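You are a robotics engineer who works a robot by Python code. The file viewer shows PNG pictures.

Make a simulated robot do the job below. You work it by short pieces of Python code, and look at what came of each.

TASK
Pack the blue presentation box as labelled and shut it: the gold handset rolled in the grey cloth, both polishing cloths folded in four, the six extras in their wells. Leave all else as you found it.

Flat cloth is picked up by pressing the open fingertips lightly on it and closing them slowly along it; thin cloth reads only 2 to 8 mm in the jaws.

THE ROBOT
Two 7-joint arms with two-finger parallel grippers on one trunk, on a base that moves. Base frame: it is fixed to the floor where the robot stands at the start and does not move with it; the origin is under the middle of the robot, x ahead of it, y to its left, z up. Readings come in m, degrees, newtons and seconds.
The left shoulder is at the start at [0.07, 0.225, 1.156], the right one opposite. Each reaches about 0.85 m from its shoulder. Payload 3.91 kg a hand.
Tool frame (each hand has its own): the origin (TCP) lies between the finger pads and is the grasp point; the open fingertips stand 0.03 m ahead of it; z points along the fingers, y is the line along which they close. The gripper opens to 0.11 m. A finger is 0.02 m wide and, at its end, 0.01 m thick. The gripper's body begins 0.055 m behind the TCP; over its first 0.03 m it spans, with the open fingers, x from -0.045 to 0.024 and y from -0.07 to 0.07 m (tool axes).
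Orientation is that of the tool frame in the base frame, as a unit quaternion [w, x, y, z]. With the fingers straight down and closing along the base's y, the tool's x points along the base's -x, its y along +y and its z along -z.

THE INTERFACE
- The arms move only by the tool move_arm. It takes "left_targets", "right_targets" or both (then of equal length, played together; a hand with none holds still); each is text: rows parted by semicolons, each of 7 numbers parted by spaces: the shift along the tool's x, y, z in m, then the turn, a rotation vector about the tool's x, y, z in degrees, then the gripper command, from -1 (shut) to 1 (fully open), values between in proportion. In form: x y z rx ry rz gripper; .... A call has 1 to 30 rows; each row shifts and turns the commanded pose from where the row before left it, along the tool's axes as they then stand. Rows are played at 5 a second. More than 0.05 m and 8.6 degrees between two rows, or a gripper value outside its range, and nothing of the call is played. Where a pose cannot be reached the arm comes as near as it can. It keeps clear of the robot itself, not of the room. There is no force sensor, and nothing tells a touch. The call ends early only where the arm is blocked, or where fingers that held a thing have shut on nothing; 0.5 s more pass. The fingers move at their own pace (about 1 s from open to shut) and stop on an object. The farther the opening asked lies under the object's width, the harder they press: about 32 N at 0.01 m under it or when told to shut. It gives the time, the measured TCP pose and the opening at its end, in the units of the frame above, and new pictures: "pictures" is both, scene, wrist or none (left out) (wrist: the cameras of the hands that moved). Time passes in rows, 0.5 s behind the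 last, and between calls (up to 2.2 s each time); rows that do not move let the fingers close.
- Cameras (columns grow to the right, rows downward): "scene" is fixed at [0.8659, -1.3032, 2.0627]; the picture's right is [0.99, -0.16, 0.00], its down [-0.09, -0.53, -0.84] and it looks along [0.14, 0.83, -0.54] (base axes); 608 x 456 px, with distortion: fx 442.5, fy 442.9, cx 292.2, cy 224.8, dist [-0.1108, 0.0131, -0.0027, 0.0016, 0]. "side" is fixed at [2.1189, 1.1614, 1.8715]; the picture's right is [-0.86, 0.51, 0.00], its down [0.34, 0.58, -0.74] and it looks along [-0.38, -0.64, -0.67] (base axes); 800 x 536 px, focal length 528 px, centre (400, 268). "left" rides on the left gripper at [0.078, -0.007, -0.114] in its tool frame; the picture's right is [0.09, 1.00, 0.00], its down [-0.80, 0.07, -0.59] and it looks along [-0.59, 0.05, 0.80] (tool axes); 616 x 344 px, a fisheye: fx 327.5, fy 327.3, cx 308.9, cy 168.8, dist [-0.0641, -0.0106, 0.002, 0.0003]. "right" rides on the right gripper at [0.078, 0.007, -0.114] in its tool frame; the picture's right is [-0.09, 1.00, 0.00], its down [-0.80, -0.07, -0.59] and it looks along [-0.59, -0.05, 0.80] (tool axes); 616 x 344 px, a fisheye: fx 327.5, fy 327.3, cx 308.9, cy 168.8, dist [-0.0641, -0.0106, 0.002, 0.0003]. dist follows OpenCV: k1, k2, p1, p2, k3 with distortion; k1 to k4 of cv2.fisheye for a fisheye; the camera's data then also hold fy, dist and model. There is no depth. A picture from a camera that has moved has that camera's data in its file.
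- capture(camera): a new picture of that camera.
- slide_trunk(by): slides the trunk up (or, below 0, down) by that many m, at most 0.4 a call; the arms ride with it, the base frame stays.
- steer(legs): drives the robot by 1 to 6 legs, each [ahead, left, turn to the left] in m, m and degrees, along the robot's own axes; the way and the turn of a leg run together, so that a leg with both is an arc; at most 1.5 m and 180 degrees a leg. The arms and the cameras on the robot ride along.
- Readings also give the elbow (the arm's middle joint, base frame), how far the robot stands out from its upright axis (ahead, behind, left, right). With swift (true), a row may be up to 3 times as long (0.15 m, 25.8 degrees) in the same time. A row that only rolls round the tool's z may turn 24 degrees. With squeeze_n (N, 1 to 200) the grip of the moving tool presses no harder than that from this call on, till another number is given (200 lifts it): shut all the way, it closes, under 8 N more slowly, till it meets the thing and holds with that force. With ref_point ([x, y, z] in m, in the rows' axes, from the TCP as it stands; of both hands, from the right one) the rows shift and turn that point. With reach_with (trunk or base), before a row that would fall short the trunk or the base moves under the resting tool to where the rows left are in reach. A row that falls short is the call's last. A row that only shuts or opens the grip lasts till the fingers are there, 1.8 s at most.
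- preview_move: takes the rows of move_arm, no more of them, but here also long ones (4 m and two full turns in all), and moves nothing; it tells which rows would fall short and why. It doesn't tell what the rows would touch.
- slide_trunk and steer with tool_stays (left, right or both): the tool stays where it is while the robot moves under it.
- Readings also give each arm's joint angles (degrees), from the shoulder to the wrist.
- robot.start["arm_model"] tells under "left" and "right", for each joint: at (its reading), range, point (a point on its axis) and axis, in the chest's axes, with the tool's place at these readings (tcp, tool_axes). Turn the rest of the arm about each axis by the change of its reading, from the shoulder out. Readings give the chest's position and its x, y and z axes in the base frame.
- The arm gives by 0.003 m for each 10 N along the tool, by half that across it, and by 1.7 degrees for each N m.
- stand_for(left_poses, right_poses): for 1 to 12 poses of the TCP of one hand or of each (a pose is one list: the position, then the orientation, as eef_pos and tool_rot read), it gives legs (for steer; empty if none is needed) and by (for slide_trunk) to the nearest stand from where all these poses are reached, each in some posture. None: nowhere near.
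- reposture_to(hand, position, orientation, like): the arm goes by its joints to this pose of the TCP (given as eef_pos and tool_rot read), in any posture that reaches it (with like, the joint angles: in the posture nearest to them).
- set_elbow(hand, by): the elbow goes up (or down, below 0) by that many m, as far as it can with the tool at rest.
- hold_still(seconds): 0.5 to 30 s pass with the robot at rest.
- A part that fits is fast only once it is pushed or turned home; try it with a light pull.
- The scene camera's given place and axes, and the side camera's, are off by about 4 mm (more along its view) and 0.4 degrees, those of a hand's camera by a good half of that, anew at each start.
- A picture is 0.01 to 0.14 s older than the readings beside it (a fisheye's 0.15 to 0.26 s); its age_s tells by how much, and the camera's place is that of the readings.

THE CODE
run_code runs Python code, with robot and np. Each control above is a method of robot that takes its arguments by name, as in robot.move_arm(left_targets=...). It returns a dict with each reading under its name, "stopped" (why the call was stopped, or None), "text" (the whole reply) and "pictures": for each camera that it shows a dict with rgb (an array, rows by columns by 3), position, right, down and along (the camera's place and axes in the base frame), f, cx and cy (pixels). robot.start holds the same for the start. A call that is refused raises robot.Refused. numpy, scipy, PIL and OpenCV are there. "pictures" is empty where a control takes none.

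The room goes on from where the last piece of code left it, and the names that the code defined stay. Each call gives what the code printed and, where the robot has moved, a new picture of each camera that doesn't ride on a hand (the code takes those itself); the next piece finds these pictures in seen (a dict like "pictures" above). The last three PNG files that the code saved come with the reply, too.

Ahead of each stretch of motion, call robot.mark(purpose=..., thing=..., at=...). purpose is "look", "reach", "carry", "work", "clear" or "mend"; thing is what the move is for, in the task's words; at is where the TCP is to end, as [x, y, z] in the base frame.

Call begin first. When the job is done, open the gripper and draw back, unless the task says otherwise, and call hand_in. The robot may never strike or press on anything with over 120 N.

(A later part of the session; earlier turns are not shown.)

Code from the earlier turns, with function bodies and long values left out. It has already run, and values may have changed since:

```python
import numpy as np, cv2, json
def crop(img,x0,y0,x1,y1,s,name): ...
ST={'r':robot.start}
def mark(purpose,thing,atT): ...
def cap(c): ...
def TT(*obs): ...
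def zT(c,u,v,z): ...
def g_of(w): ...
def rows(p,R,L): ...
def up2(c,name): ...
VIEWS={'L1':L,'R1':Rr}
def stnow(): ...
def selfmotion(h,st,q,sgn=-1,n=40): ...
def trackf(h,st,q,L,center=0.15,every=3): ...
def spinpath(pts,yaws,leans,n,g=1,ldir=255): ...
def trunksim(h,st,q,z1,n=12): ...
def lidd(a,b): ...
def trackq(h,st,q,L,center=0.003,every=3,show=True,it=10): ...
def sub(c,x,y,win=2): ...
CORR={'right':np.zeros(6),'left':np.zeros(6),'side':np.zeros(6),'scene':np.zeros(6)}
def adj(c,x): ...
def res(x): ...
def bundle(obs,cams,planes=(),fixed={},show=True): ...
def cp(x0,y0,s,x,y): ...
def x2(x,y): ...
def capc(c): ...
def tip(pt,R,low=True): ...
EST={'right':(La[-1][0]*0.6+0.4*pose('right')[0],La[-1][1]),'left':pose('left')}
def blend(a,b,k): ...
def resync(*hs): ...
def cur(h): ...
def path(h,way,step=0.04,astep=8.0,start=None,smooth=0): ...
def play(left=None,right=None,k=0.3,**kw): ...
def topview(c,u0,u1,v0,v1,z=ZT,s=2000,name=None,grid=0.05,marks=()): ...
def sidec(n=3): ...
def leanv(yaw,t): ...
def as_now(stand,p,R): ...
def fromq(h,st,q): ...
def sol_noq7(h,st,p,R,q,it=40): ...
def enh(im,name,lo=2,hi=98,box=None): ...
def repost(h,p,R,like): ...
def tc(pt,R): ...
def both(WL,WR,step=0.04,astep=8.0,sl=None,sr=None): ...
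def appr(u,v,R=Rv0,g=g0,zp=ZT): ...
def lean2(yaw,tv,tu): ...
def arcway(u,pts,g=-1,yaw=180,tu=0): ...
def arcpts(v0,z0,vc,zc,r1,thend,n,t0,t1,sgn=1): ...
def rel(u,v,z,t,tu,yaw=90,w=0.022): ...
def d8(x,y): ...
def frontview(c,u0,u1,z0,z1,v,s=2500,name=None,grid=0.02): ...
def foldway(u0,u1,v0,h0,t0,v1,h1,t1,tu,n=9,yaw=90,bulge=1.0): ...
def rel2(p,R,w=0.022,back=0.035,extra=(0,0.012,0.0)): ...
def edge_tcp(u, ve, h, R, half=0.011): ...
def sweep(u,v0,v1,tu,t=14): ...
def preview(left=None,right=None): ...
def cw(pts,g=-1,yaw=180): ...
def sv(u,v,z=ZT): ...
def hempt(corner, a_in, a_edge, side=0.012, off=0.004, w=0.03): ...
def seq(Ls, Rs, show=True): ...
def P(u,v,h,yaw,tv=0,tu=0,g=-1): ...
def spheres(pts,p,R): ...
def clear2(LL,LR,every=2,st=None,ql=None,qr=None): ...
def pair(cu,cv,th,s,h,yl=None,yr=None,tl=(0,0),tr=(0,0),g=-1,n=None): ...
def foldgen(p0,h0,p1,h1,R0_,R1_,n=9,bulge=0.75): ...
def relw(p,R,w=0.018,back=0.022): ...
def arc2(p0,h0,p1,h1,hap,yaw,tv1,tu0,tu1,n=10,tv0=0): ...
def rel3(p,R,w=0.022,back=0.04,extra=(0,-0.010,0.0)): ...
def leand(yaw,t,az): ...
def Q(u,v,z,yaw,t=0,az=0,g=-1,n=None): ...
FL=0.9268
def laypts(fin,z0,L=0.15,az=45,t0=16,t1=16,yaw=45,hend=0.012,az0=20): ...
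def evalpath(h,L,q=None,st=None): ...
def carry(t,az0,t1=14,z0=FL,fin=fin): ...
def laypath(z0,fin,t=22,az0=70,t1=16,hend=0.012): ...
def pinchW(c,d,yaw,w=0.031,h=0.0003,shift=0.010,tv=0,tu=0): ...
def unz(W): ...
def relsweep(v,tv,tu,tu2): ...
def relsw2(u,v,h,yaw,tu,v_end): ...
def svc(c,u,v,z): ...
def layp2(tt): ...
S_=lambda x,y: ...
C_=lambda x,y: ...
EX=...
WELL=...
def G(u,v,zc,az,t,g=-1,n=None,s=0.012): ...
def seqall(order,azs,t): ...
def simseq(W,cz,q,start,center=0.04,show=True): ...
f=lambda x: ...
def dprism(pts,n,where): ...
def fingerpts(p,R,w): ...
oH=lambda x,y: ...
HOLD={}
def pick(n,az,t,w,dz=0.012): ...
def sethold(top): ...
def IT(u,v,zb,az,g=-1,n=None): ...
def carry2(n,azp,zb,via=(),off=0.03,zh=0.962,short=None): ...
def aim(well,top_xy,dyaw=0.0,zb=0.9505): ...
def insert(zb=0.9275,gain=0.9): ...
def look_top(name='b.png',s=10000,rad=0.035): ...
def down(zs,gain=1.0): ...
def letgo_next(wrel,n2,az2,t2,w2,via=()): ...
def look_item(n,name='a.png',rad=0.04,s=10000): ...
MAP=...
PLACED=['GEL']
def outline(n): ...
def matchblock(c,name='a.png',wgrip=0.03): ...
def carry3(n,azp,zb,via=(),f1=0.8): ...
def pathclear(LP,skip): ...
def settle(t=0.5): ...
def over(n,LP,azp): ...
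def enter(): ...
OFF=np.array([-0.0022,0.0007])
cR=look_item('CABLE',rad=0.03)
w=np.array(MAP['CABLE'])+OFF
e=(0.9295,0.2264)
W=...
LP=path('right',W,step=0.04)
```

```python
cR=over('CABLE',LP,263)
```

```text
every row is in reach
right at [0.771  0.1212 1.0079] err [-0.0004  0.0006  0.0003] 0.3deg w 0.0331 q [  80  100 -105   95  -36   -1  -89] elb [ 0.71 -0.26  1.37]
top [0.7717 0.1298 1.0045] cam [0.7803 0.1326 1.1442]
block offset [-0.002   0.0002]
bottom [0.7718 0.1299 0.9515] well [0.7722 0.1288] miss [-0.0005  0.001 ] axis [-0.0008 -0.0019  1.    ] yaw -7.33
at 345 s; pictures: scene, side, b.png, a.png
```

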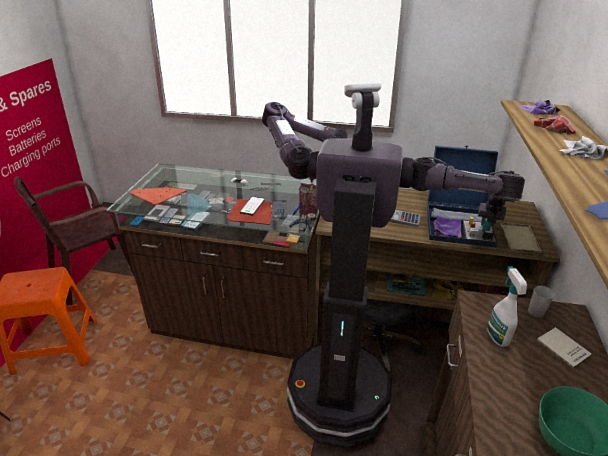

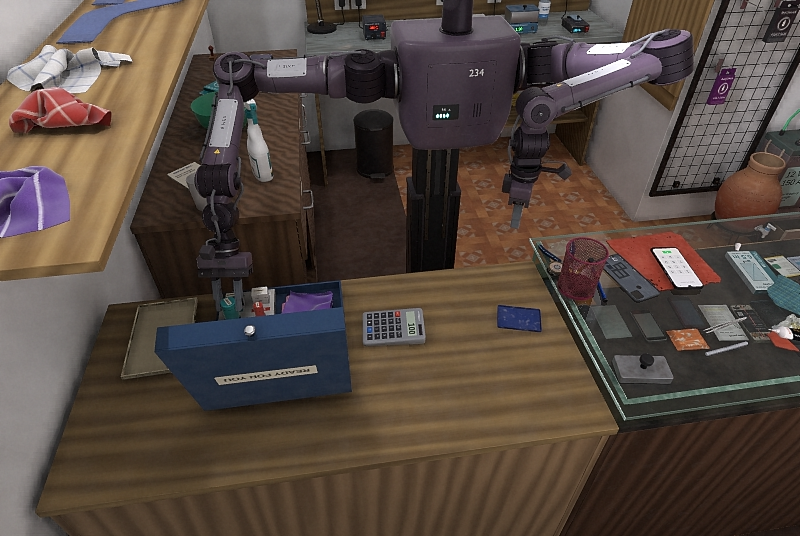

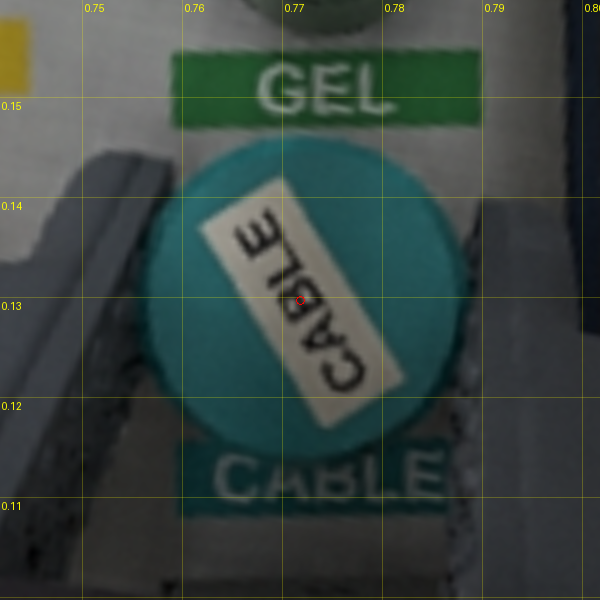

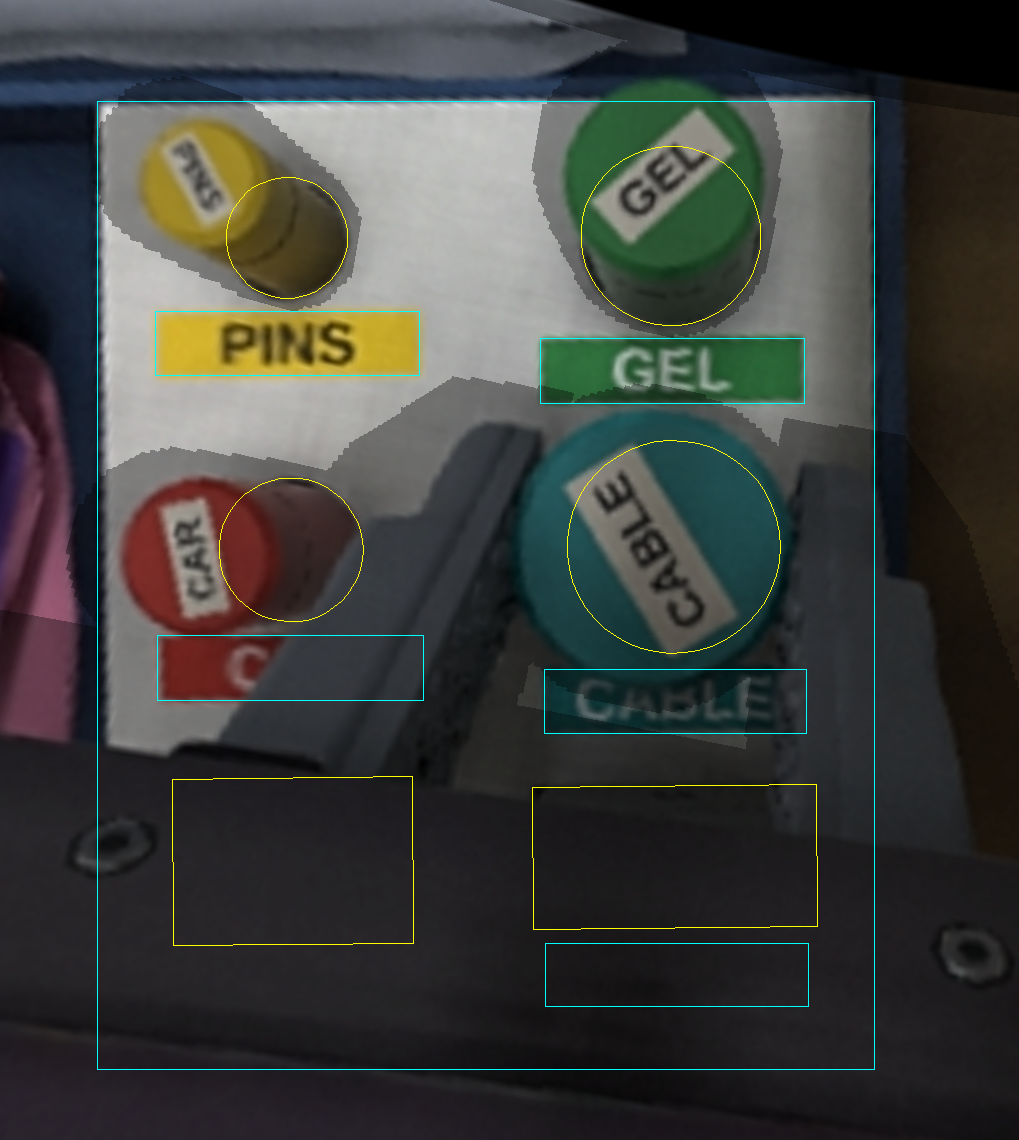

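```python
HOLD['well']=np.array([0.7720,0.1290])
r=enter(); cR=look_top(rad=0.03); up2(cR,'c.png')
cS=sidec(); crop(cS['rgb'],140,280,370,420,5,'a.png')
```

```text
right at [0.7715 0.1196 0.9988] err [ 0.0001 -0.0003  0.0001] 0.2deg w 0.0331 q [  79  100 -106   94  -34   -1  -89] elb [ 0.71 -0.26  1.37]
bottom [0.7723 0.1285 0.9424] off [ 0.0003 -0.0005] axis [-0.0008 -0.0019  1.    ]
z lag -0.0001
right at [0.7713 0.1204 0.9838] err [-0.0001  0.0005  0.0003] 0.2deg w 0.0331 q [  77   98 -108   93  -31    0  -88] elb [ 0.71 -0.25  1.36]
bottom [0.7721 0.1292 0.9274] off [-0.0002  0.0008] axis [-0.0008 -0.0019  1.    ]
z lag 0.0001
top [0.7721 0.1291 0.9804] cam [0.7807 0.1322 1.1203]
at 347 s; pictures: scene, side, b.png, c.png, a.png
```

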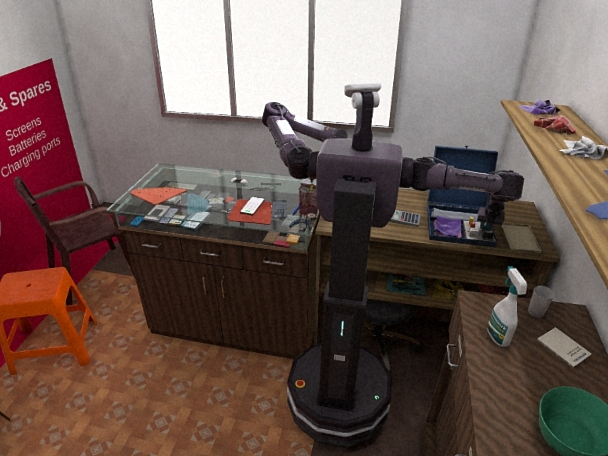

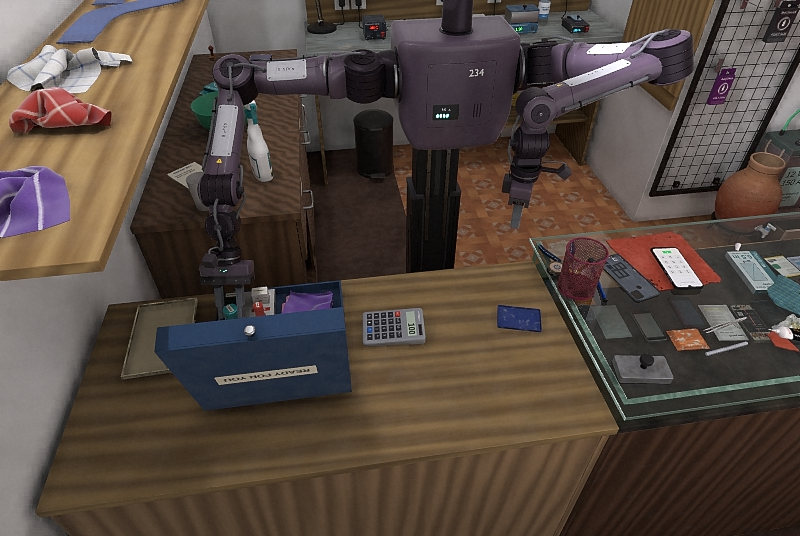

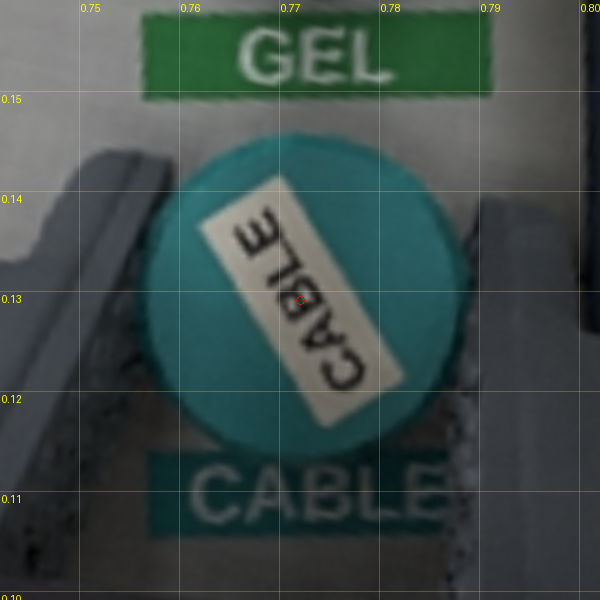

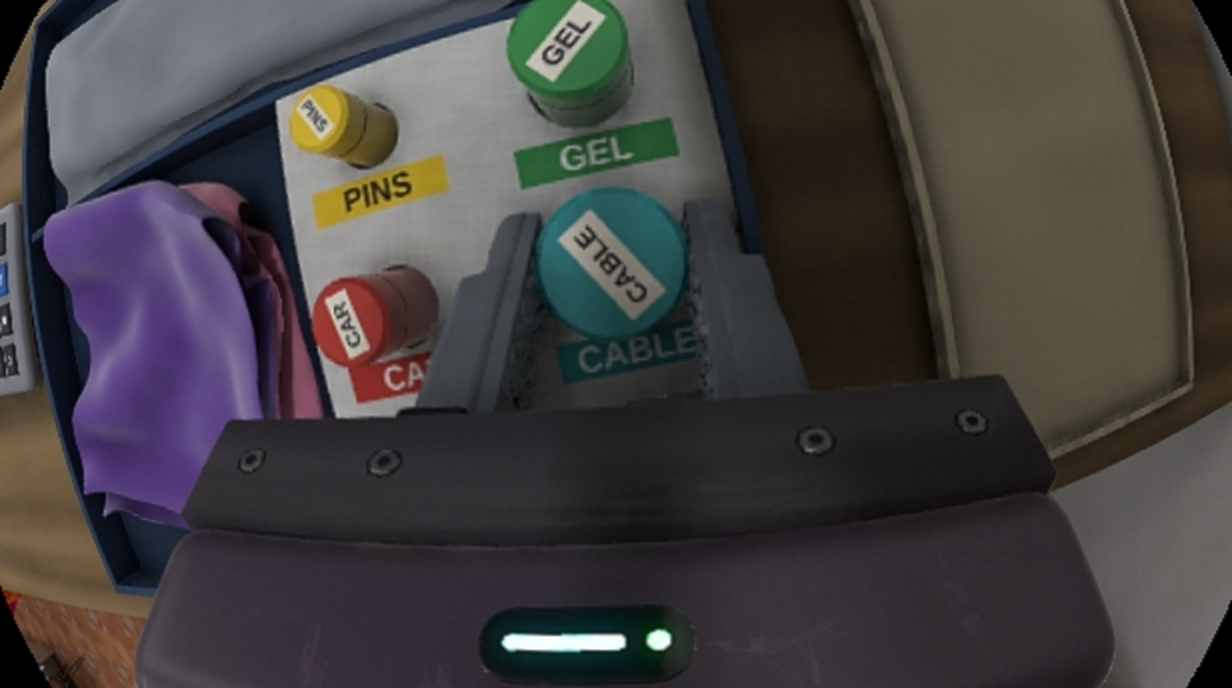

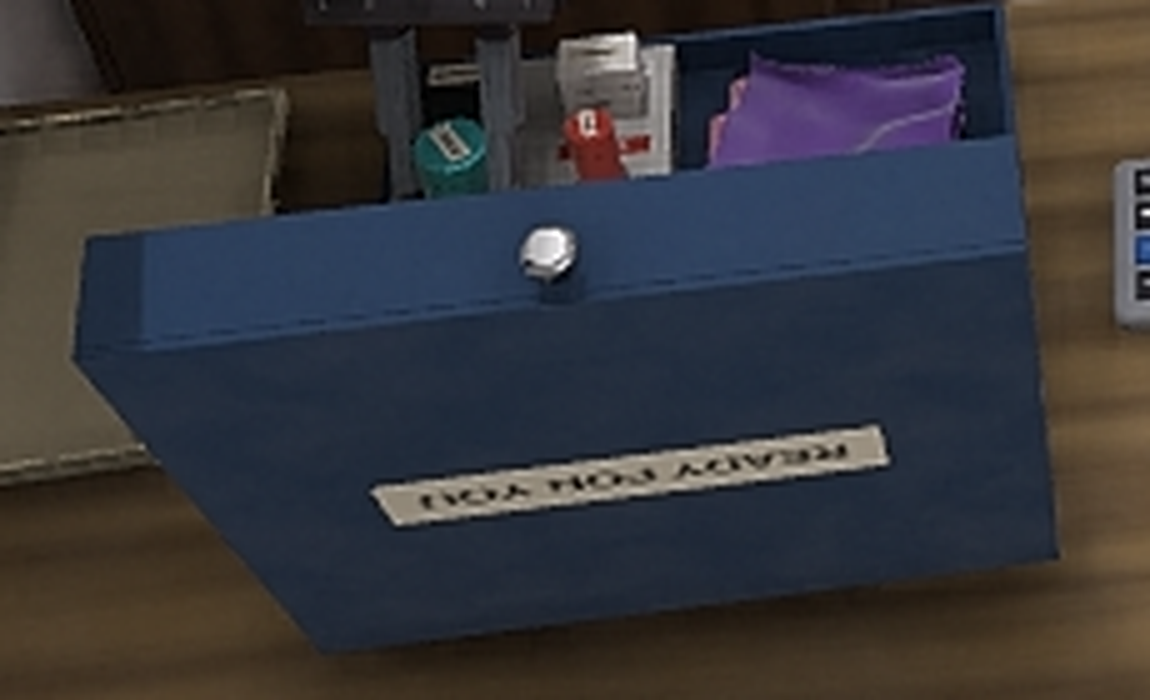

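```python
PLACED.append('CABLE')
cs_=[cap('scene') for _ in range(6)]; cSc=adj(cs_[0],CORR['scene']); cSc['rgb']=np.mean([x['rgb'] for x in cs_],0).round().astype(np.uint8)
crop(cSc['rgb'],425,135,505,175,12,'a.png'); crop(cS['rgb'],225,310,275,350,18,'b.png')
S_=lambda x,y:(cS,*cp(140,280,5,x,y))
print('rim top right(u hi)',zT(*S_(86,238),1.224),'rim top left',zT(*S_(1012,135),1.224))
up2(VIEWS['CABLE_over'],'c.png')
```

```text
rim top right(u hi) [0.8117 0.3996 1.224 ] rim top left [0.5115 0.395  1.224 ]
at 347 s; pictures: a.png, b.png, c.png
```

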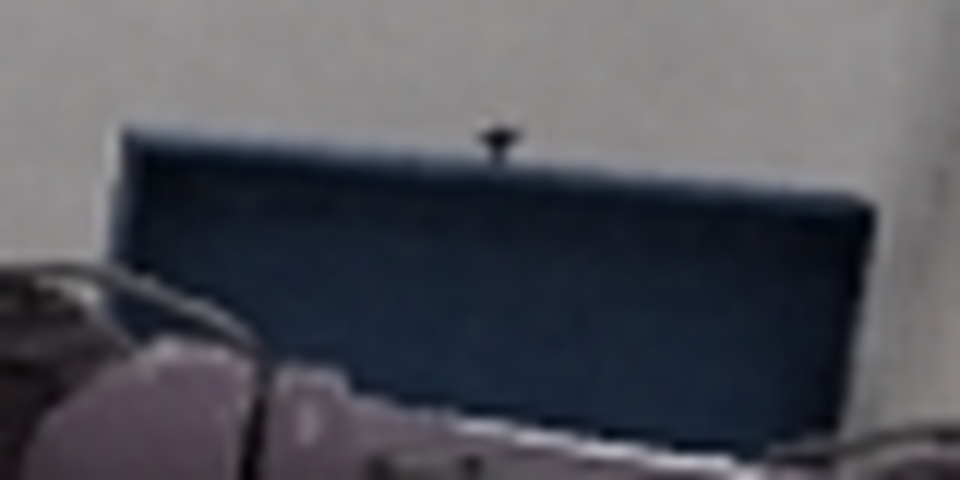

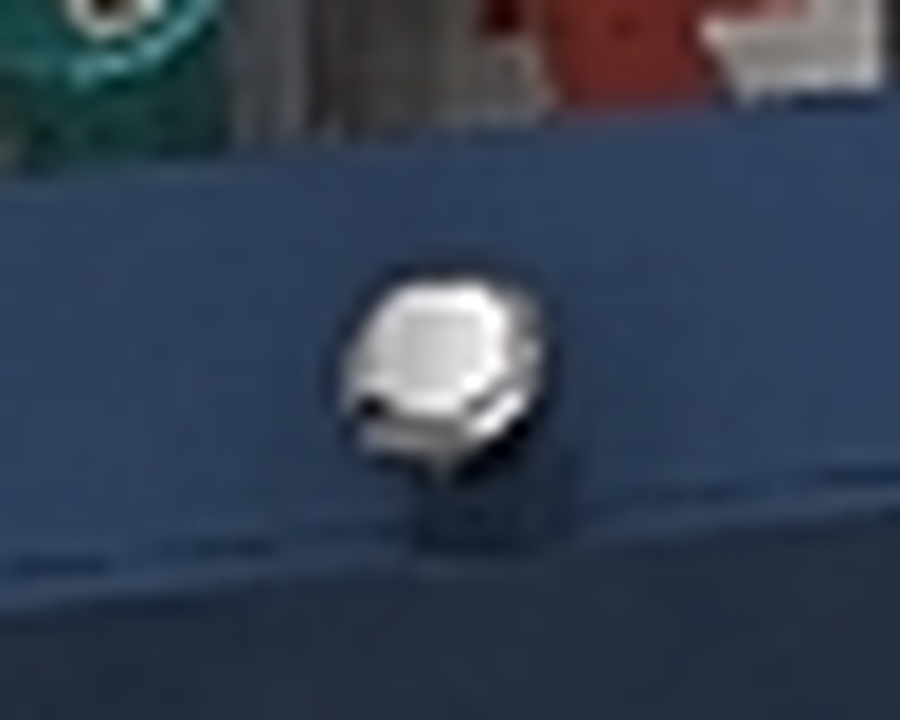

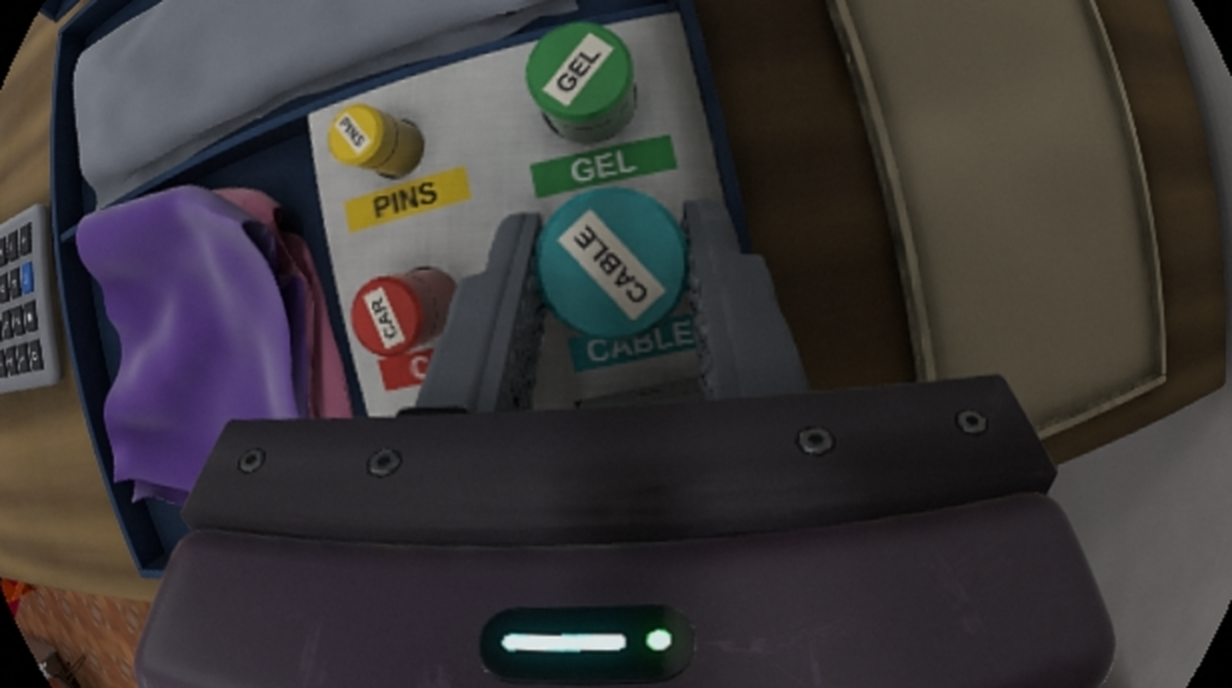

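```python
C_=lambda x,y:(cSc,*cp(425,135,12,x,y)); K_=lambda x,y:(cS,*cp(225,310,18,x,y))
print('left rim',TT(S_(1012,135),C_(124,131)),'right rim',TT(S_(86,238),C_(876,200)))
print('knob',TT(K_(445,365),C_(499,136)))
for z in (1.23,1.235,1.24,1.245): print(zT(*K_(445,365),z))
# outer (top panel) corners from the side camera, on the planes u=0.5115 and u=0.8117
def onu(o,u):
    a=zT(*o,1.3); b=zT(*o,0.9); return a+(b-a)*(u-a[0])/(b[0]-a[0])
print('outer top',onu(S_(73,357),0.8117),'outer low',onu(S_(323,655),0.8117),'rim',onu(S_(86,238),0.8117))
HG=np.array([0.327,0.948])
def arcK(K0,th_list,t_list,g=-1,s=0.004):
    W=[]; d=np.array(K0[1:])-HG
    for th,t in zip(th_list,t_list):
        a=np.radians(th); dd=np.array([d[0]*np.cos(a)-d[1]*np.sin(a),d[0]*np.sin(a)+d[1]*np.cos(a)])
        u=K0[0]-0.009*(dd[0]-d[0]); W.append(G(u,*(HG+dd),270.5,t,g,1,s=s))
    return W
K0=np.array([0.661,0.425,1.238])
for t0,t1 in [(45,70),(55,70),(50,60),(60,80)]:
    Wk=[G(0.765,0.135,1.04,264,29,0),G(0.72,0.20,1.16,268,40,0),G(0.67,0.33,1.29,270.5,t0,0),G(K0[0],K0[1]-0.02,K0[2]+0.03,270.5,t0,0),G(*K0,270.5,t0,0,s=0.004)]+arcK(K0,np.linspace(0,104.5,9)[1:],np.linspace(t0,t1,9)[1:])
    Wk=[w[:3] for w in Wk]
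    print(t0,t1); simseq(Wk,1.365,ST['r']['right_joint angles'],cur('right'),center=0.01,show=(t0==45))
```

```text
left rim (array([0.5089, 0.4034, 1.2322]), [0.0025, 0.0025]) right rim (array([0.8078, 0.4074, 1.2322]), [0.0001, 0.0001])
knob (array([0.6603, 0.4347, 1.2333]), [0.0002, 0.0002])
[0.6613 0.4315 1.23  ]
[0.66   0.4361 1.235 ]
[0.6588 0.4407 1.24  ]
[0.6575 0.4453 1.245 ]
outer top [0.8117 0.4392 1.2118] outer low [0.8117 0.3671 0.9319] rim [0.8117 0.3996 1.224 ]
45 70
[0.76 0.13 1.06] e 0.000 [ 82. 102. -98.  97. -44.  -1. -89.] [ 0.71 -0.27  1.37] el 0.108 fa 0.108
[0.72 0.19 1.17] e 0.000 [ 88. 102. -86. 104. -52.  -2. -86.] [ 0.71 -0.27  1.37] el 0.108 fa 0.096
[0.67 0.32 1.3 ] e 0.000 [ 98.  75. -76.  83. -67.  -6. -85.] [ 0.7  -0.13  1.38] el 0.106 fa 0.089
[0.66 0.39 1.28] e 0.000 [ 96.  62. -78.  65. -62.  -6. -90.] [ 0.66 -0.07  1.39] el 0.120 fa 0.110
[0.66 0.41 1.26] e 0.000 [ 94.  60. -80.  62. -58.  -5. -92.] [ 0.66 -0.06  1.38] el 0.143 fa 0.119
[0.66 0.34 1.27] e 0.000 [ 92.  76. -77.  84. -57.  -7. -85.] [ 0.7  -0.13  1.37] el 0.115 fa 0.109
[0.66 0.27 1.27] e 0.000 [ 89.  91. -76. 103. -52.  -7. -81.] [ 0.71 -0.21  1.37] el 0.105 fa 0.103
[0.66 0.2  1.25] e 0.000 [ 87. 108. -80. 117. -43.  -5. -81.] [ 0.7  -0.3   1.37] el 0.106 fa 0.105
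[0.66 0.14 1.22] e 0.000 [ 85. 123. -89. 127. -29.  -3. -87.] [ 0.67 -0.37  1.38] el 0.118 fa 0.118
[0.66 0.08 1.17] e 0.000 [  84.  134. -103.  132.  -14.   -0. -100.] [ 0.64 -0.42  1.38] el 0.146 fa 0.146
[0.66 0.04 1.11] e 0.000 [  84.  139. -121.  130.    1.    5. -113.] [ 0.62 -0.44  1.38] el 0.171 fa 0.171
[0.66 0.01 1.05] e 0.000 [  89.  137. -139.  122.   14.   12. -122.] [ 0.63 -0.44  1.35] el 0.180 fa 0.180
[ 0.66 -0.    0.98] e 0.055 [ 107.  144. -147.  111.    9.   20. -134.] [ 0.6  -0.45  1.28] el 0.195 fa 0.195
worst [0.055 0.105]
55 70
worst [0.069 0.106]
50 60
worst [0.011 0.105]
60 80
worst [0.092 0.106]
at 347 s; pictures: none, as the robot has not moved
```

```python
HG=np.array([0.3275,0.947]); K0=np.array([0.660,0.435,1.234])
for t0,t1 in [(42,45),(42,52),(45,58)]:
    Rk=leand(180.5,t0,270.5)
    Wk=[G(0.765,0.135,1.04,264,29,0),G(0.725,0.20,1.15,267,35,0),G(0.675,0.33,1.265,270.5,t0,0),G(*(K0-Rk[:,2]*0.04),270.5,t0,0,s=0.008),G(*K0,270.5,t0,0,s=0.008)]+arcK(K0,np.linspace(0,105.5,9)[1:],np.linspace(t0,t1,9)[1:],s=0.008)
    Wk=[w[:3] for w in Wk]
    print(t0,t1); 
    for cen in (0.003,0.02): simseq(Wk,1.365,ST['r']['right_joint angles'],cur('right'),center=cen,show=(t1==52 and cen==0.003))
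    pv=preview(None,Wk)
```

```text
42 45
worst [0.    0.105]
worst [0.    0.105]
every row is in reach
42 52
[0.76 0.13 1.06] e 0.000 [ 82. 102. -99.  97. -45.  -1. -89.] [ 0.71 -0.27  1.37] el 0.108 fa 0.108
[0.72 0.19 1.16] e 0.000 [ 89.  98. -86. 100. -58.  -2. -85.] [ 0.71 -0.25  1.37] el 0.108 fa 0.090
[0.68 0.32 1.28] e 0.000 [ 97.  74. -78.  81. -67.  -5. -86.] [ 0.69 -0.13  1.38] el 0.106 fa 0.086
[0.66 0.39 1.28] e 0.000 [ 99.  59. -80.  61. -65.  -5. -91.] [ 0.66 -0.06  1.39] el 0.123 fa 0.112
[0.66 0.42 1.25] e 0.000 [ 96.  54. -82.  53. -60.  -3. -94.] [ 0.64 -0.04  1.39] el 0.157 fa 0.123
[0.66 0.35 1.27] e 0.000 [ 95.  69. -78.  76. -63.  -6. -86.] [ 0.68 -0.1   1.38] el 0.121 fa 0.114
[0.66 0.28 1.27] e 0.000 [ 94.  84. -77.  95. -63.  -6. -81.] [ 0.71 -0.17  1.37] el 0.106 fa 0.102
[0.66 0.21 1.25] e 0.000 [ 92.  98. -78. 110. -59.  -5. -79.] [ 0.71 -0.25  1.37] el 0.105 fa 0.102
[0.66 0.15 1.22] e 0.000 [ 90. 113. -83. 122. -51.  -3. -81.] [ 0.69 -0.33  1.37] el 0.112 fa 0.111
[0.66 0.09 1.18] e 0.000 [ 89. 127. -92. 129. -39.  -3. -90.] [ 0.66 -0.39  1.37] el 0.131 fa 0.131
[0.66 0.05 1.12] e 0.000 [  88.  135. -106.  131.  -26.   -2. -102.] [ 0.64 -0.43  1.37] el 0.158 fa 0.158
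[0.66 0.02 1.06] e 0.000 [  88.  137. -123.  127.  -13.   -1. -114.] [ 0.63 -0.43  1.36] el 0.175 fa 0.175
[0.66 0.   0.99] e 0.000 [  94.  133. -140.  119.   -1.    2. -122.] [ 0.64 -0.42  1.33] el 0.181 fa 0.181
worst [0.    0.105]
worst [0.    0.105]
every row is in reach
45 58
worst [0.    0.106]
worst [0.    0.105]
every row is in reach
at 347 s; pictures: scene, side
```

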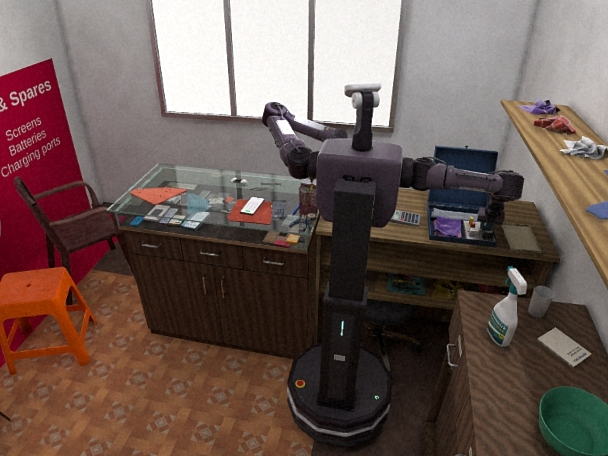

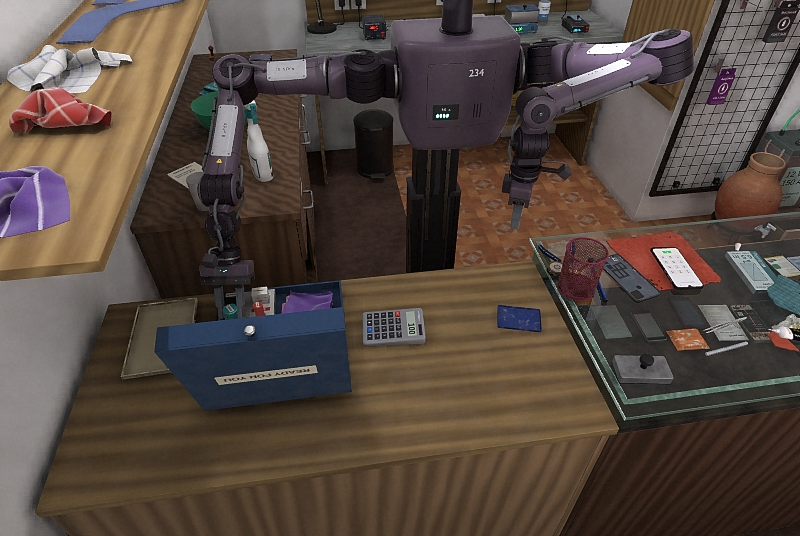

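```python
pc,Rc=EST['right'][:2]; g1=g_of(0.042); gk=g_of(0.036)
W=[(pc+[0,0,0.0003],Rc,g1,2),(pc+[0,0,0.012],Rc,g1,1),(pc+[0,0,0.042],Rc,g1,1),G(0.75,0.13,1.05,265,29,g1),G(0.705,0.135,1.10,269,29,gk)]
LP=path('right',W); print(evalpath('right',LP)[:4]); pv=preview(None,LP)
if 'every row' in pv['text']:
    mark('clear','CABLE (extra)',tuple(W[-1][0]))
    r=play(None,LP,k=0.3); settle()
    cR=capc('right'); VIEWS['packed']=cR; cS=sidec()
    topview(cR,0.49,0.83,0.02,0.35,z=0.952,s=3000,name='a.png',grid=0.05); up2(cR,'c.png')
    cs_=[cap('scene') for _ in range(6)]; cSc=adj(cs_[0],CORR['scene']); cSc['rgb']=np.mean([x['rgb'] for x in cs_],0).round().astype(np.uint8)
    crop(cSc['rgb'],415,190,510,255,10,'b.png')
```

```text
(np.float64(2.0770370905276122e-16), array([  74.,   97., -107.,   91.,  -55.,   -2.,  -88.]), array([ 78., 106., -84., 109., -31.,   0., -85.]), np.float64(0.0938484858532896))
every row is in reach
right at [0.7053 0.1261 1.1157] err [ 0.0004 -0.0002 -0.    ] 0.3deg w 0.0363 q [ 88 107 -91 110 -58  -3 -86] elb [ 0.7  -0.29  1.37]
at 350 s; pictures: scene, side, a.png, c.png, b.png
```

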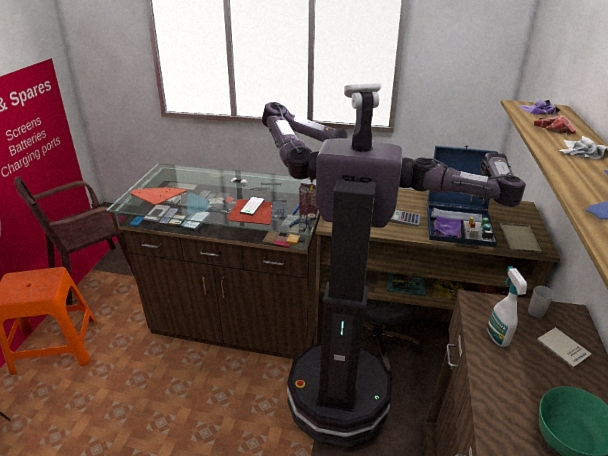

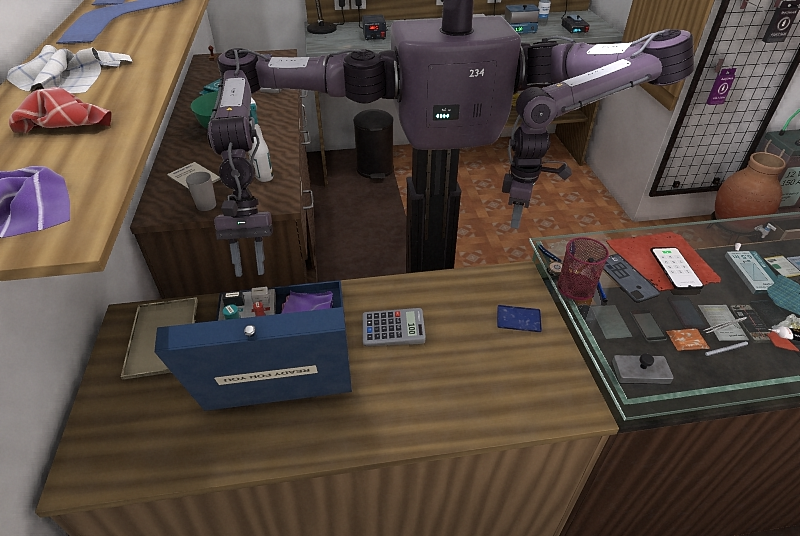

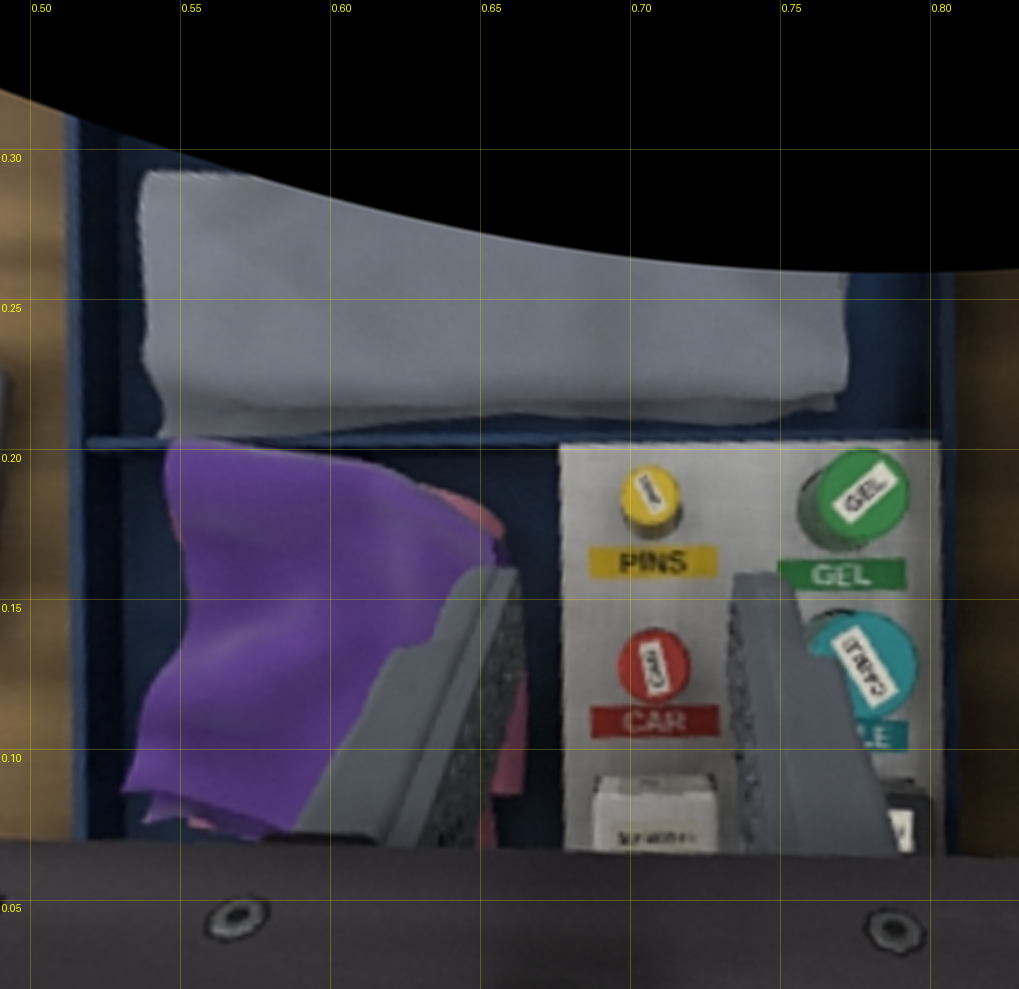

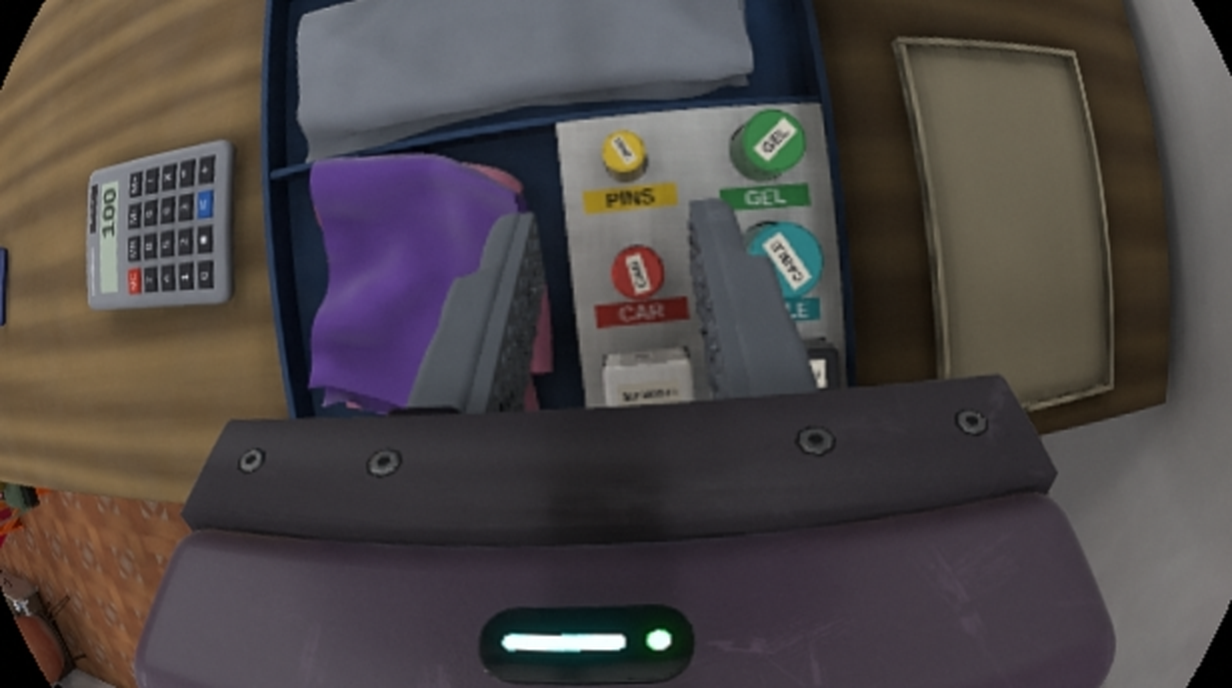

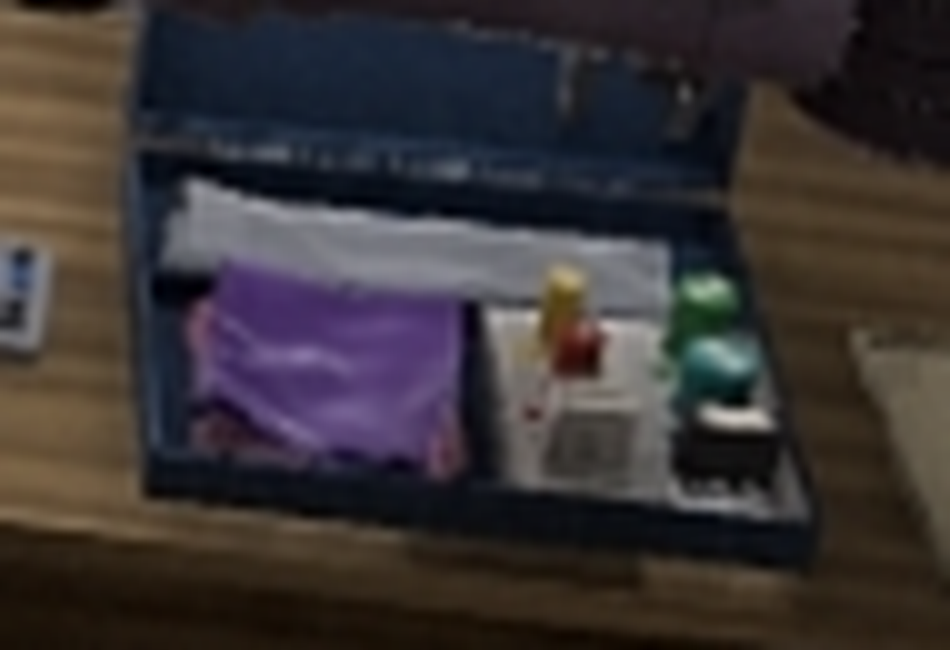

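```python
crop(cS['rgb'],270,275,350,320,12,'a.png')
cC=VIEWS['CHARGER_over']; crop(cC['rgb'],50,0,260,200,5,'b.png'); crop(cR['rgb'],130,60,290,215,6,'c.png')
```

```text
at 350 s; pictures: a.png, b.png, c.png
```

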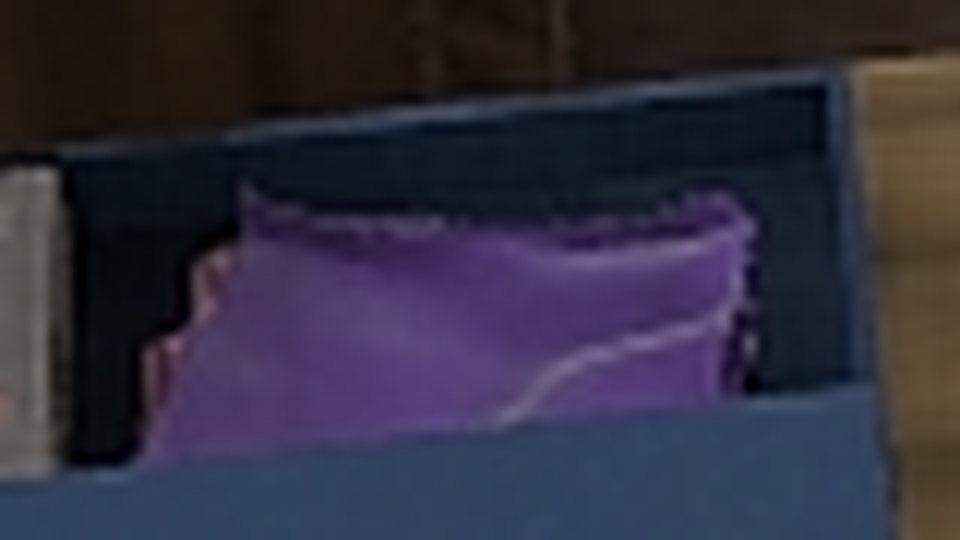

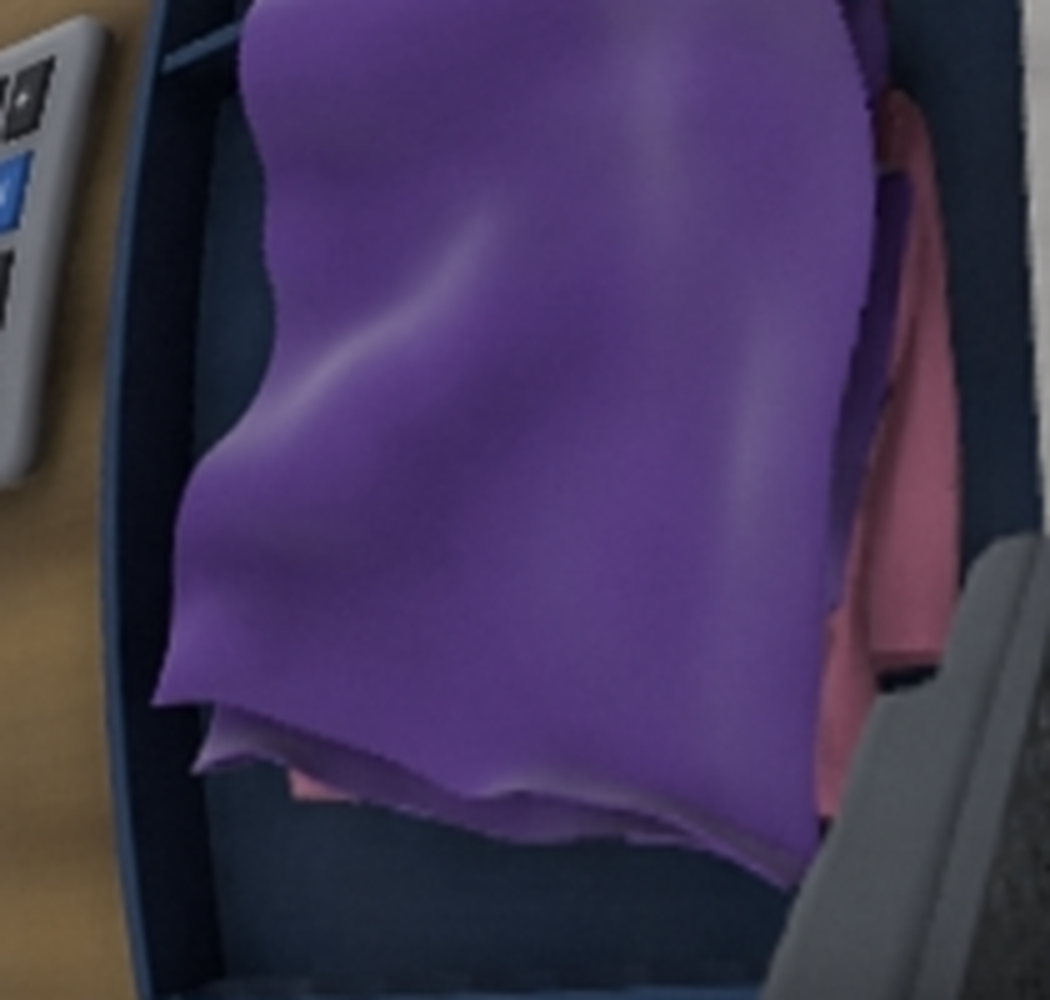

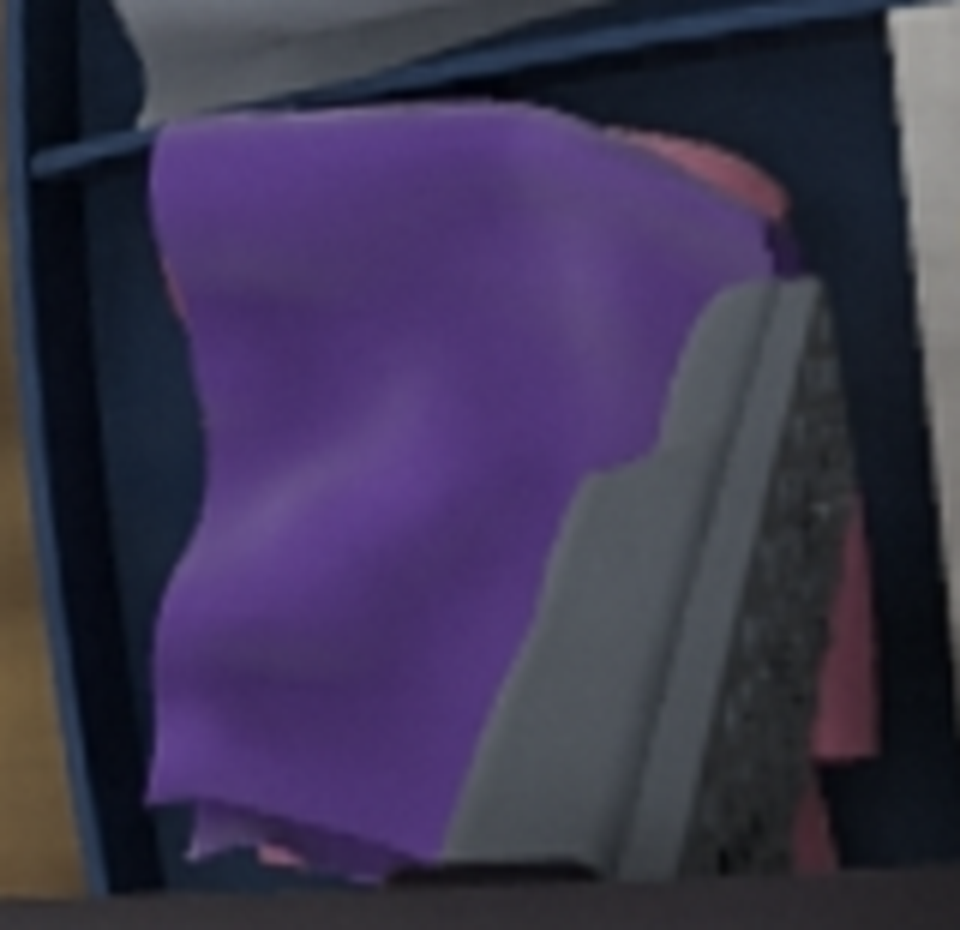

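```python
a_=lambda x,y:(cS,*cp(270,275,12,x,y)); b_=lambda x,y:(cC,*cp(50,0,5,x,y)); c_=lambda x,y:(cR,*cp(130,60,6,x,y))
print('corner1',TT(b_(155,703),c_(146,803),a_(752,232)))
print('corner2',TT(b_(193,770),c_(186,858),a_(725,195)))
print('bump',TT(b_(190,480),c_(163,590)),TT(b_(190,480),a_(728,315)))
print('valley',TT(b_(275,350),c_(207,490)))
print('near right',TT(b_(790,888),a_(243,183)))
print('pink near-left',TT(b_(293,797),c_(259,862)),'pink right',TT(b_(872,662),c_(817,757)))
print('far left',TT(b_(250,5),c_(157,132)))
```

```text
corner1 (array([0.5354, 0.088 , 0.9569]), [0.0013, 0.0016, 0.0029])
corner2 (array([0.5412, 0.0769, 0.9558]), [0.0007, 0.0013, 0.0015])
bump (array([0.5397, 0.1223, 0.9517]), [0.0011, 0.0011]) (array([0.5441, 0.1189, 0.9599]), [0.0018, 0.0018])
valley (array([0.549 , 0.1403, 0.9432]), [0.0017, 0.0017])
near right (array([0.6412, 0.0532, 0.9484]), [0.0003, 0.0003])
pink near-left (array([0.5394, 0.0695, 0.9268]), [0.0002, 0.0002]) pink right (array([0.6499, 0.0818, 0.9316]), [0.0007, 0.0007])
far left (array([0.5491, 0.2007, 0.958 ]), [0.0012, 0.0012])
at 350 s; pictures: none, as the robot has not moved
```

```python
t0=42; Rk=leand(180.5,t0,270.5)
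W=[G(0.68,0.22,1.19,270,35,gk),G(0.665,0.33,1.268,270.5,41,gk),G(*(K0-Rk[:,2]*0.042),270.5,t0,gk,s=0.008)]
LP=path('right',W); print(len(LP),evalpath('right',LP)[:4]); pv=preview(None,LP)
if 'every row' in pv['text']:
    mark('reach','lid of the blue presentation box',tuple(G(*K0,270.5,t0,s=0.008)[0]))
    r=play(None,LP,k=0.3,squeeze_n=30); settle()
    cR=capc('right'); VIEWS['knob_hover']=cR; cS=sidec()
    up2(cR,'c.png'); crop(cR['rgb'],250,60,370,170,8,'a.png'); crop(cS['rgb'],215,285,285,350,12,'b.png')
```

```text
10 (np.float64(3.597533769998862e-16), array([ 88.,  59., -88.,  61., -70.,  -6., -91.]), array([ 98., 103., -76., 108., -60.,  -3., -81.]), np.float64(0.09281582952672335))
every row is in reach
right at [0.659  0.394  1.2804] err [-0.0014  0.0018 -0.0012] 0.4deg w 0.0363 q [100  60 -81  63 -65  -5 -90] elb [ 0.66 -0.06  1.4 ]
at 354 s; pictures: scene, side, c.png, a.png, b.png
```

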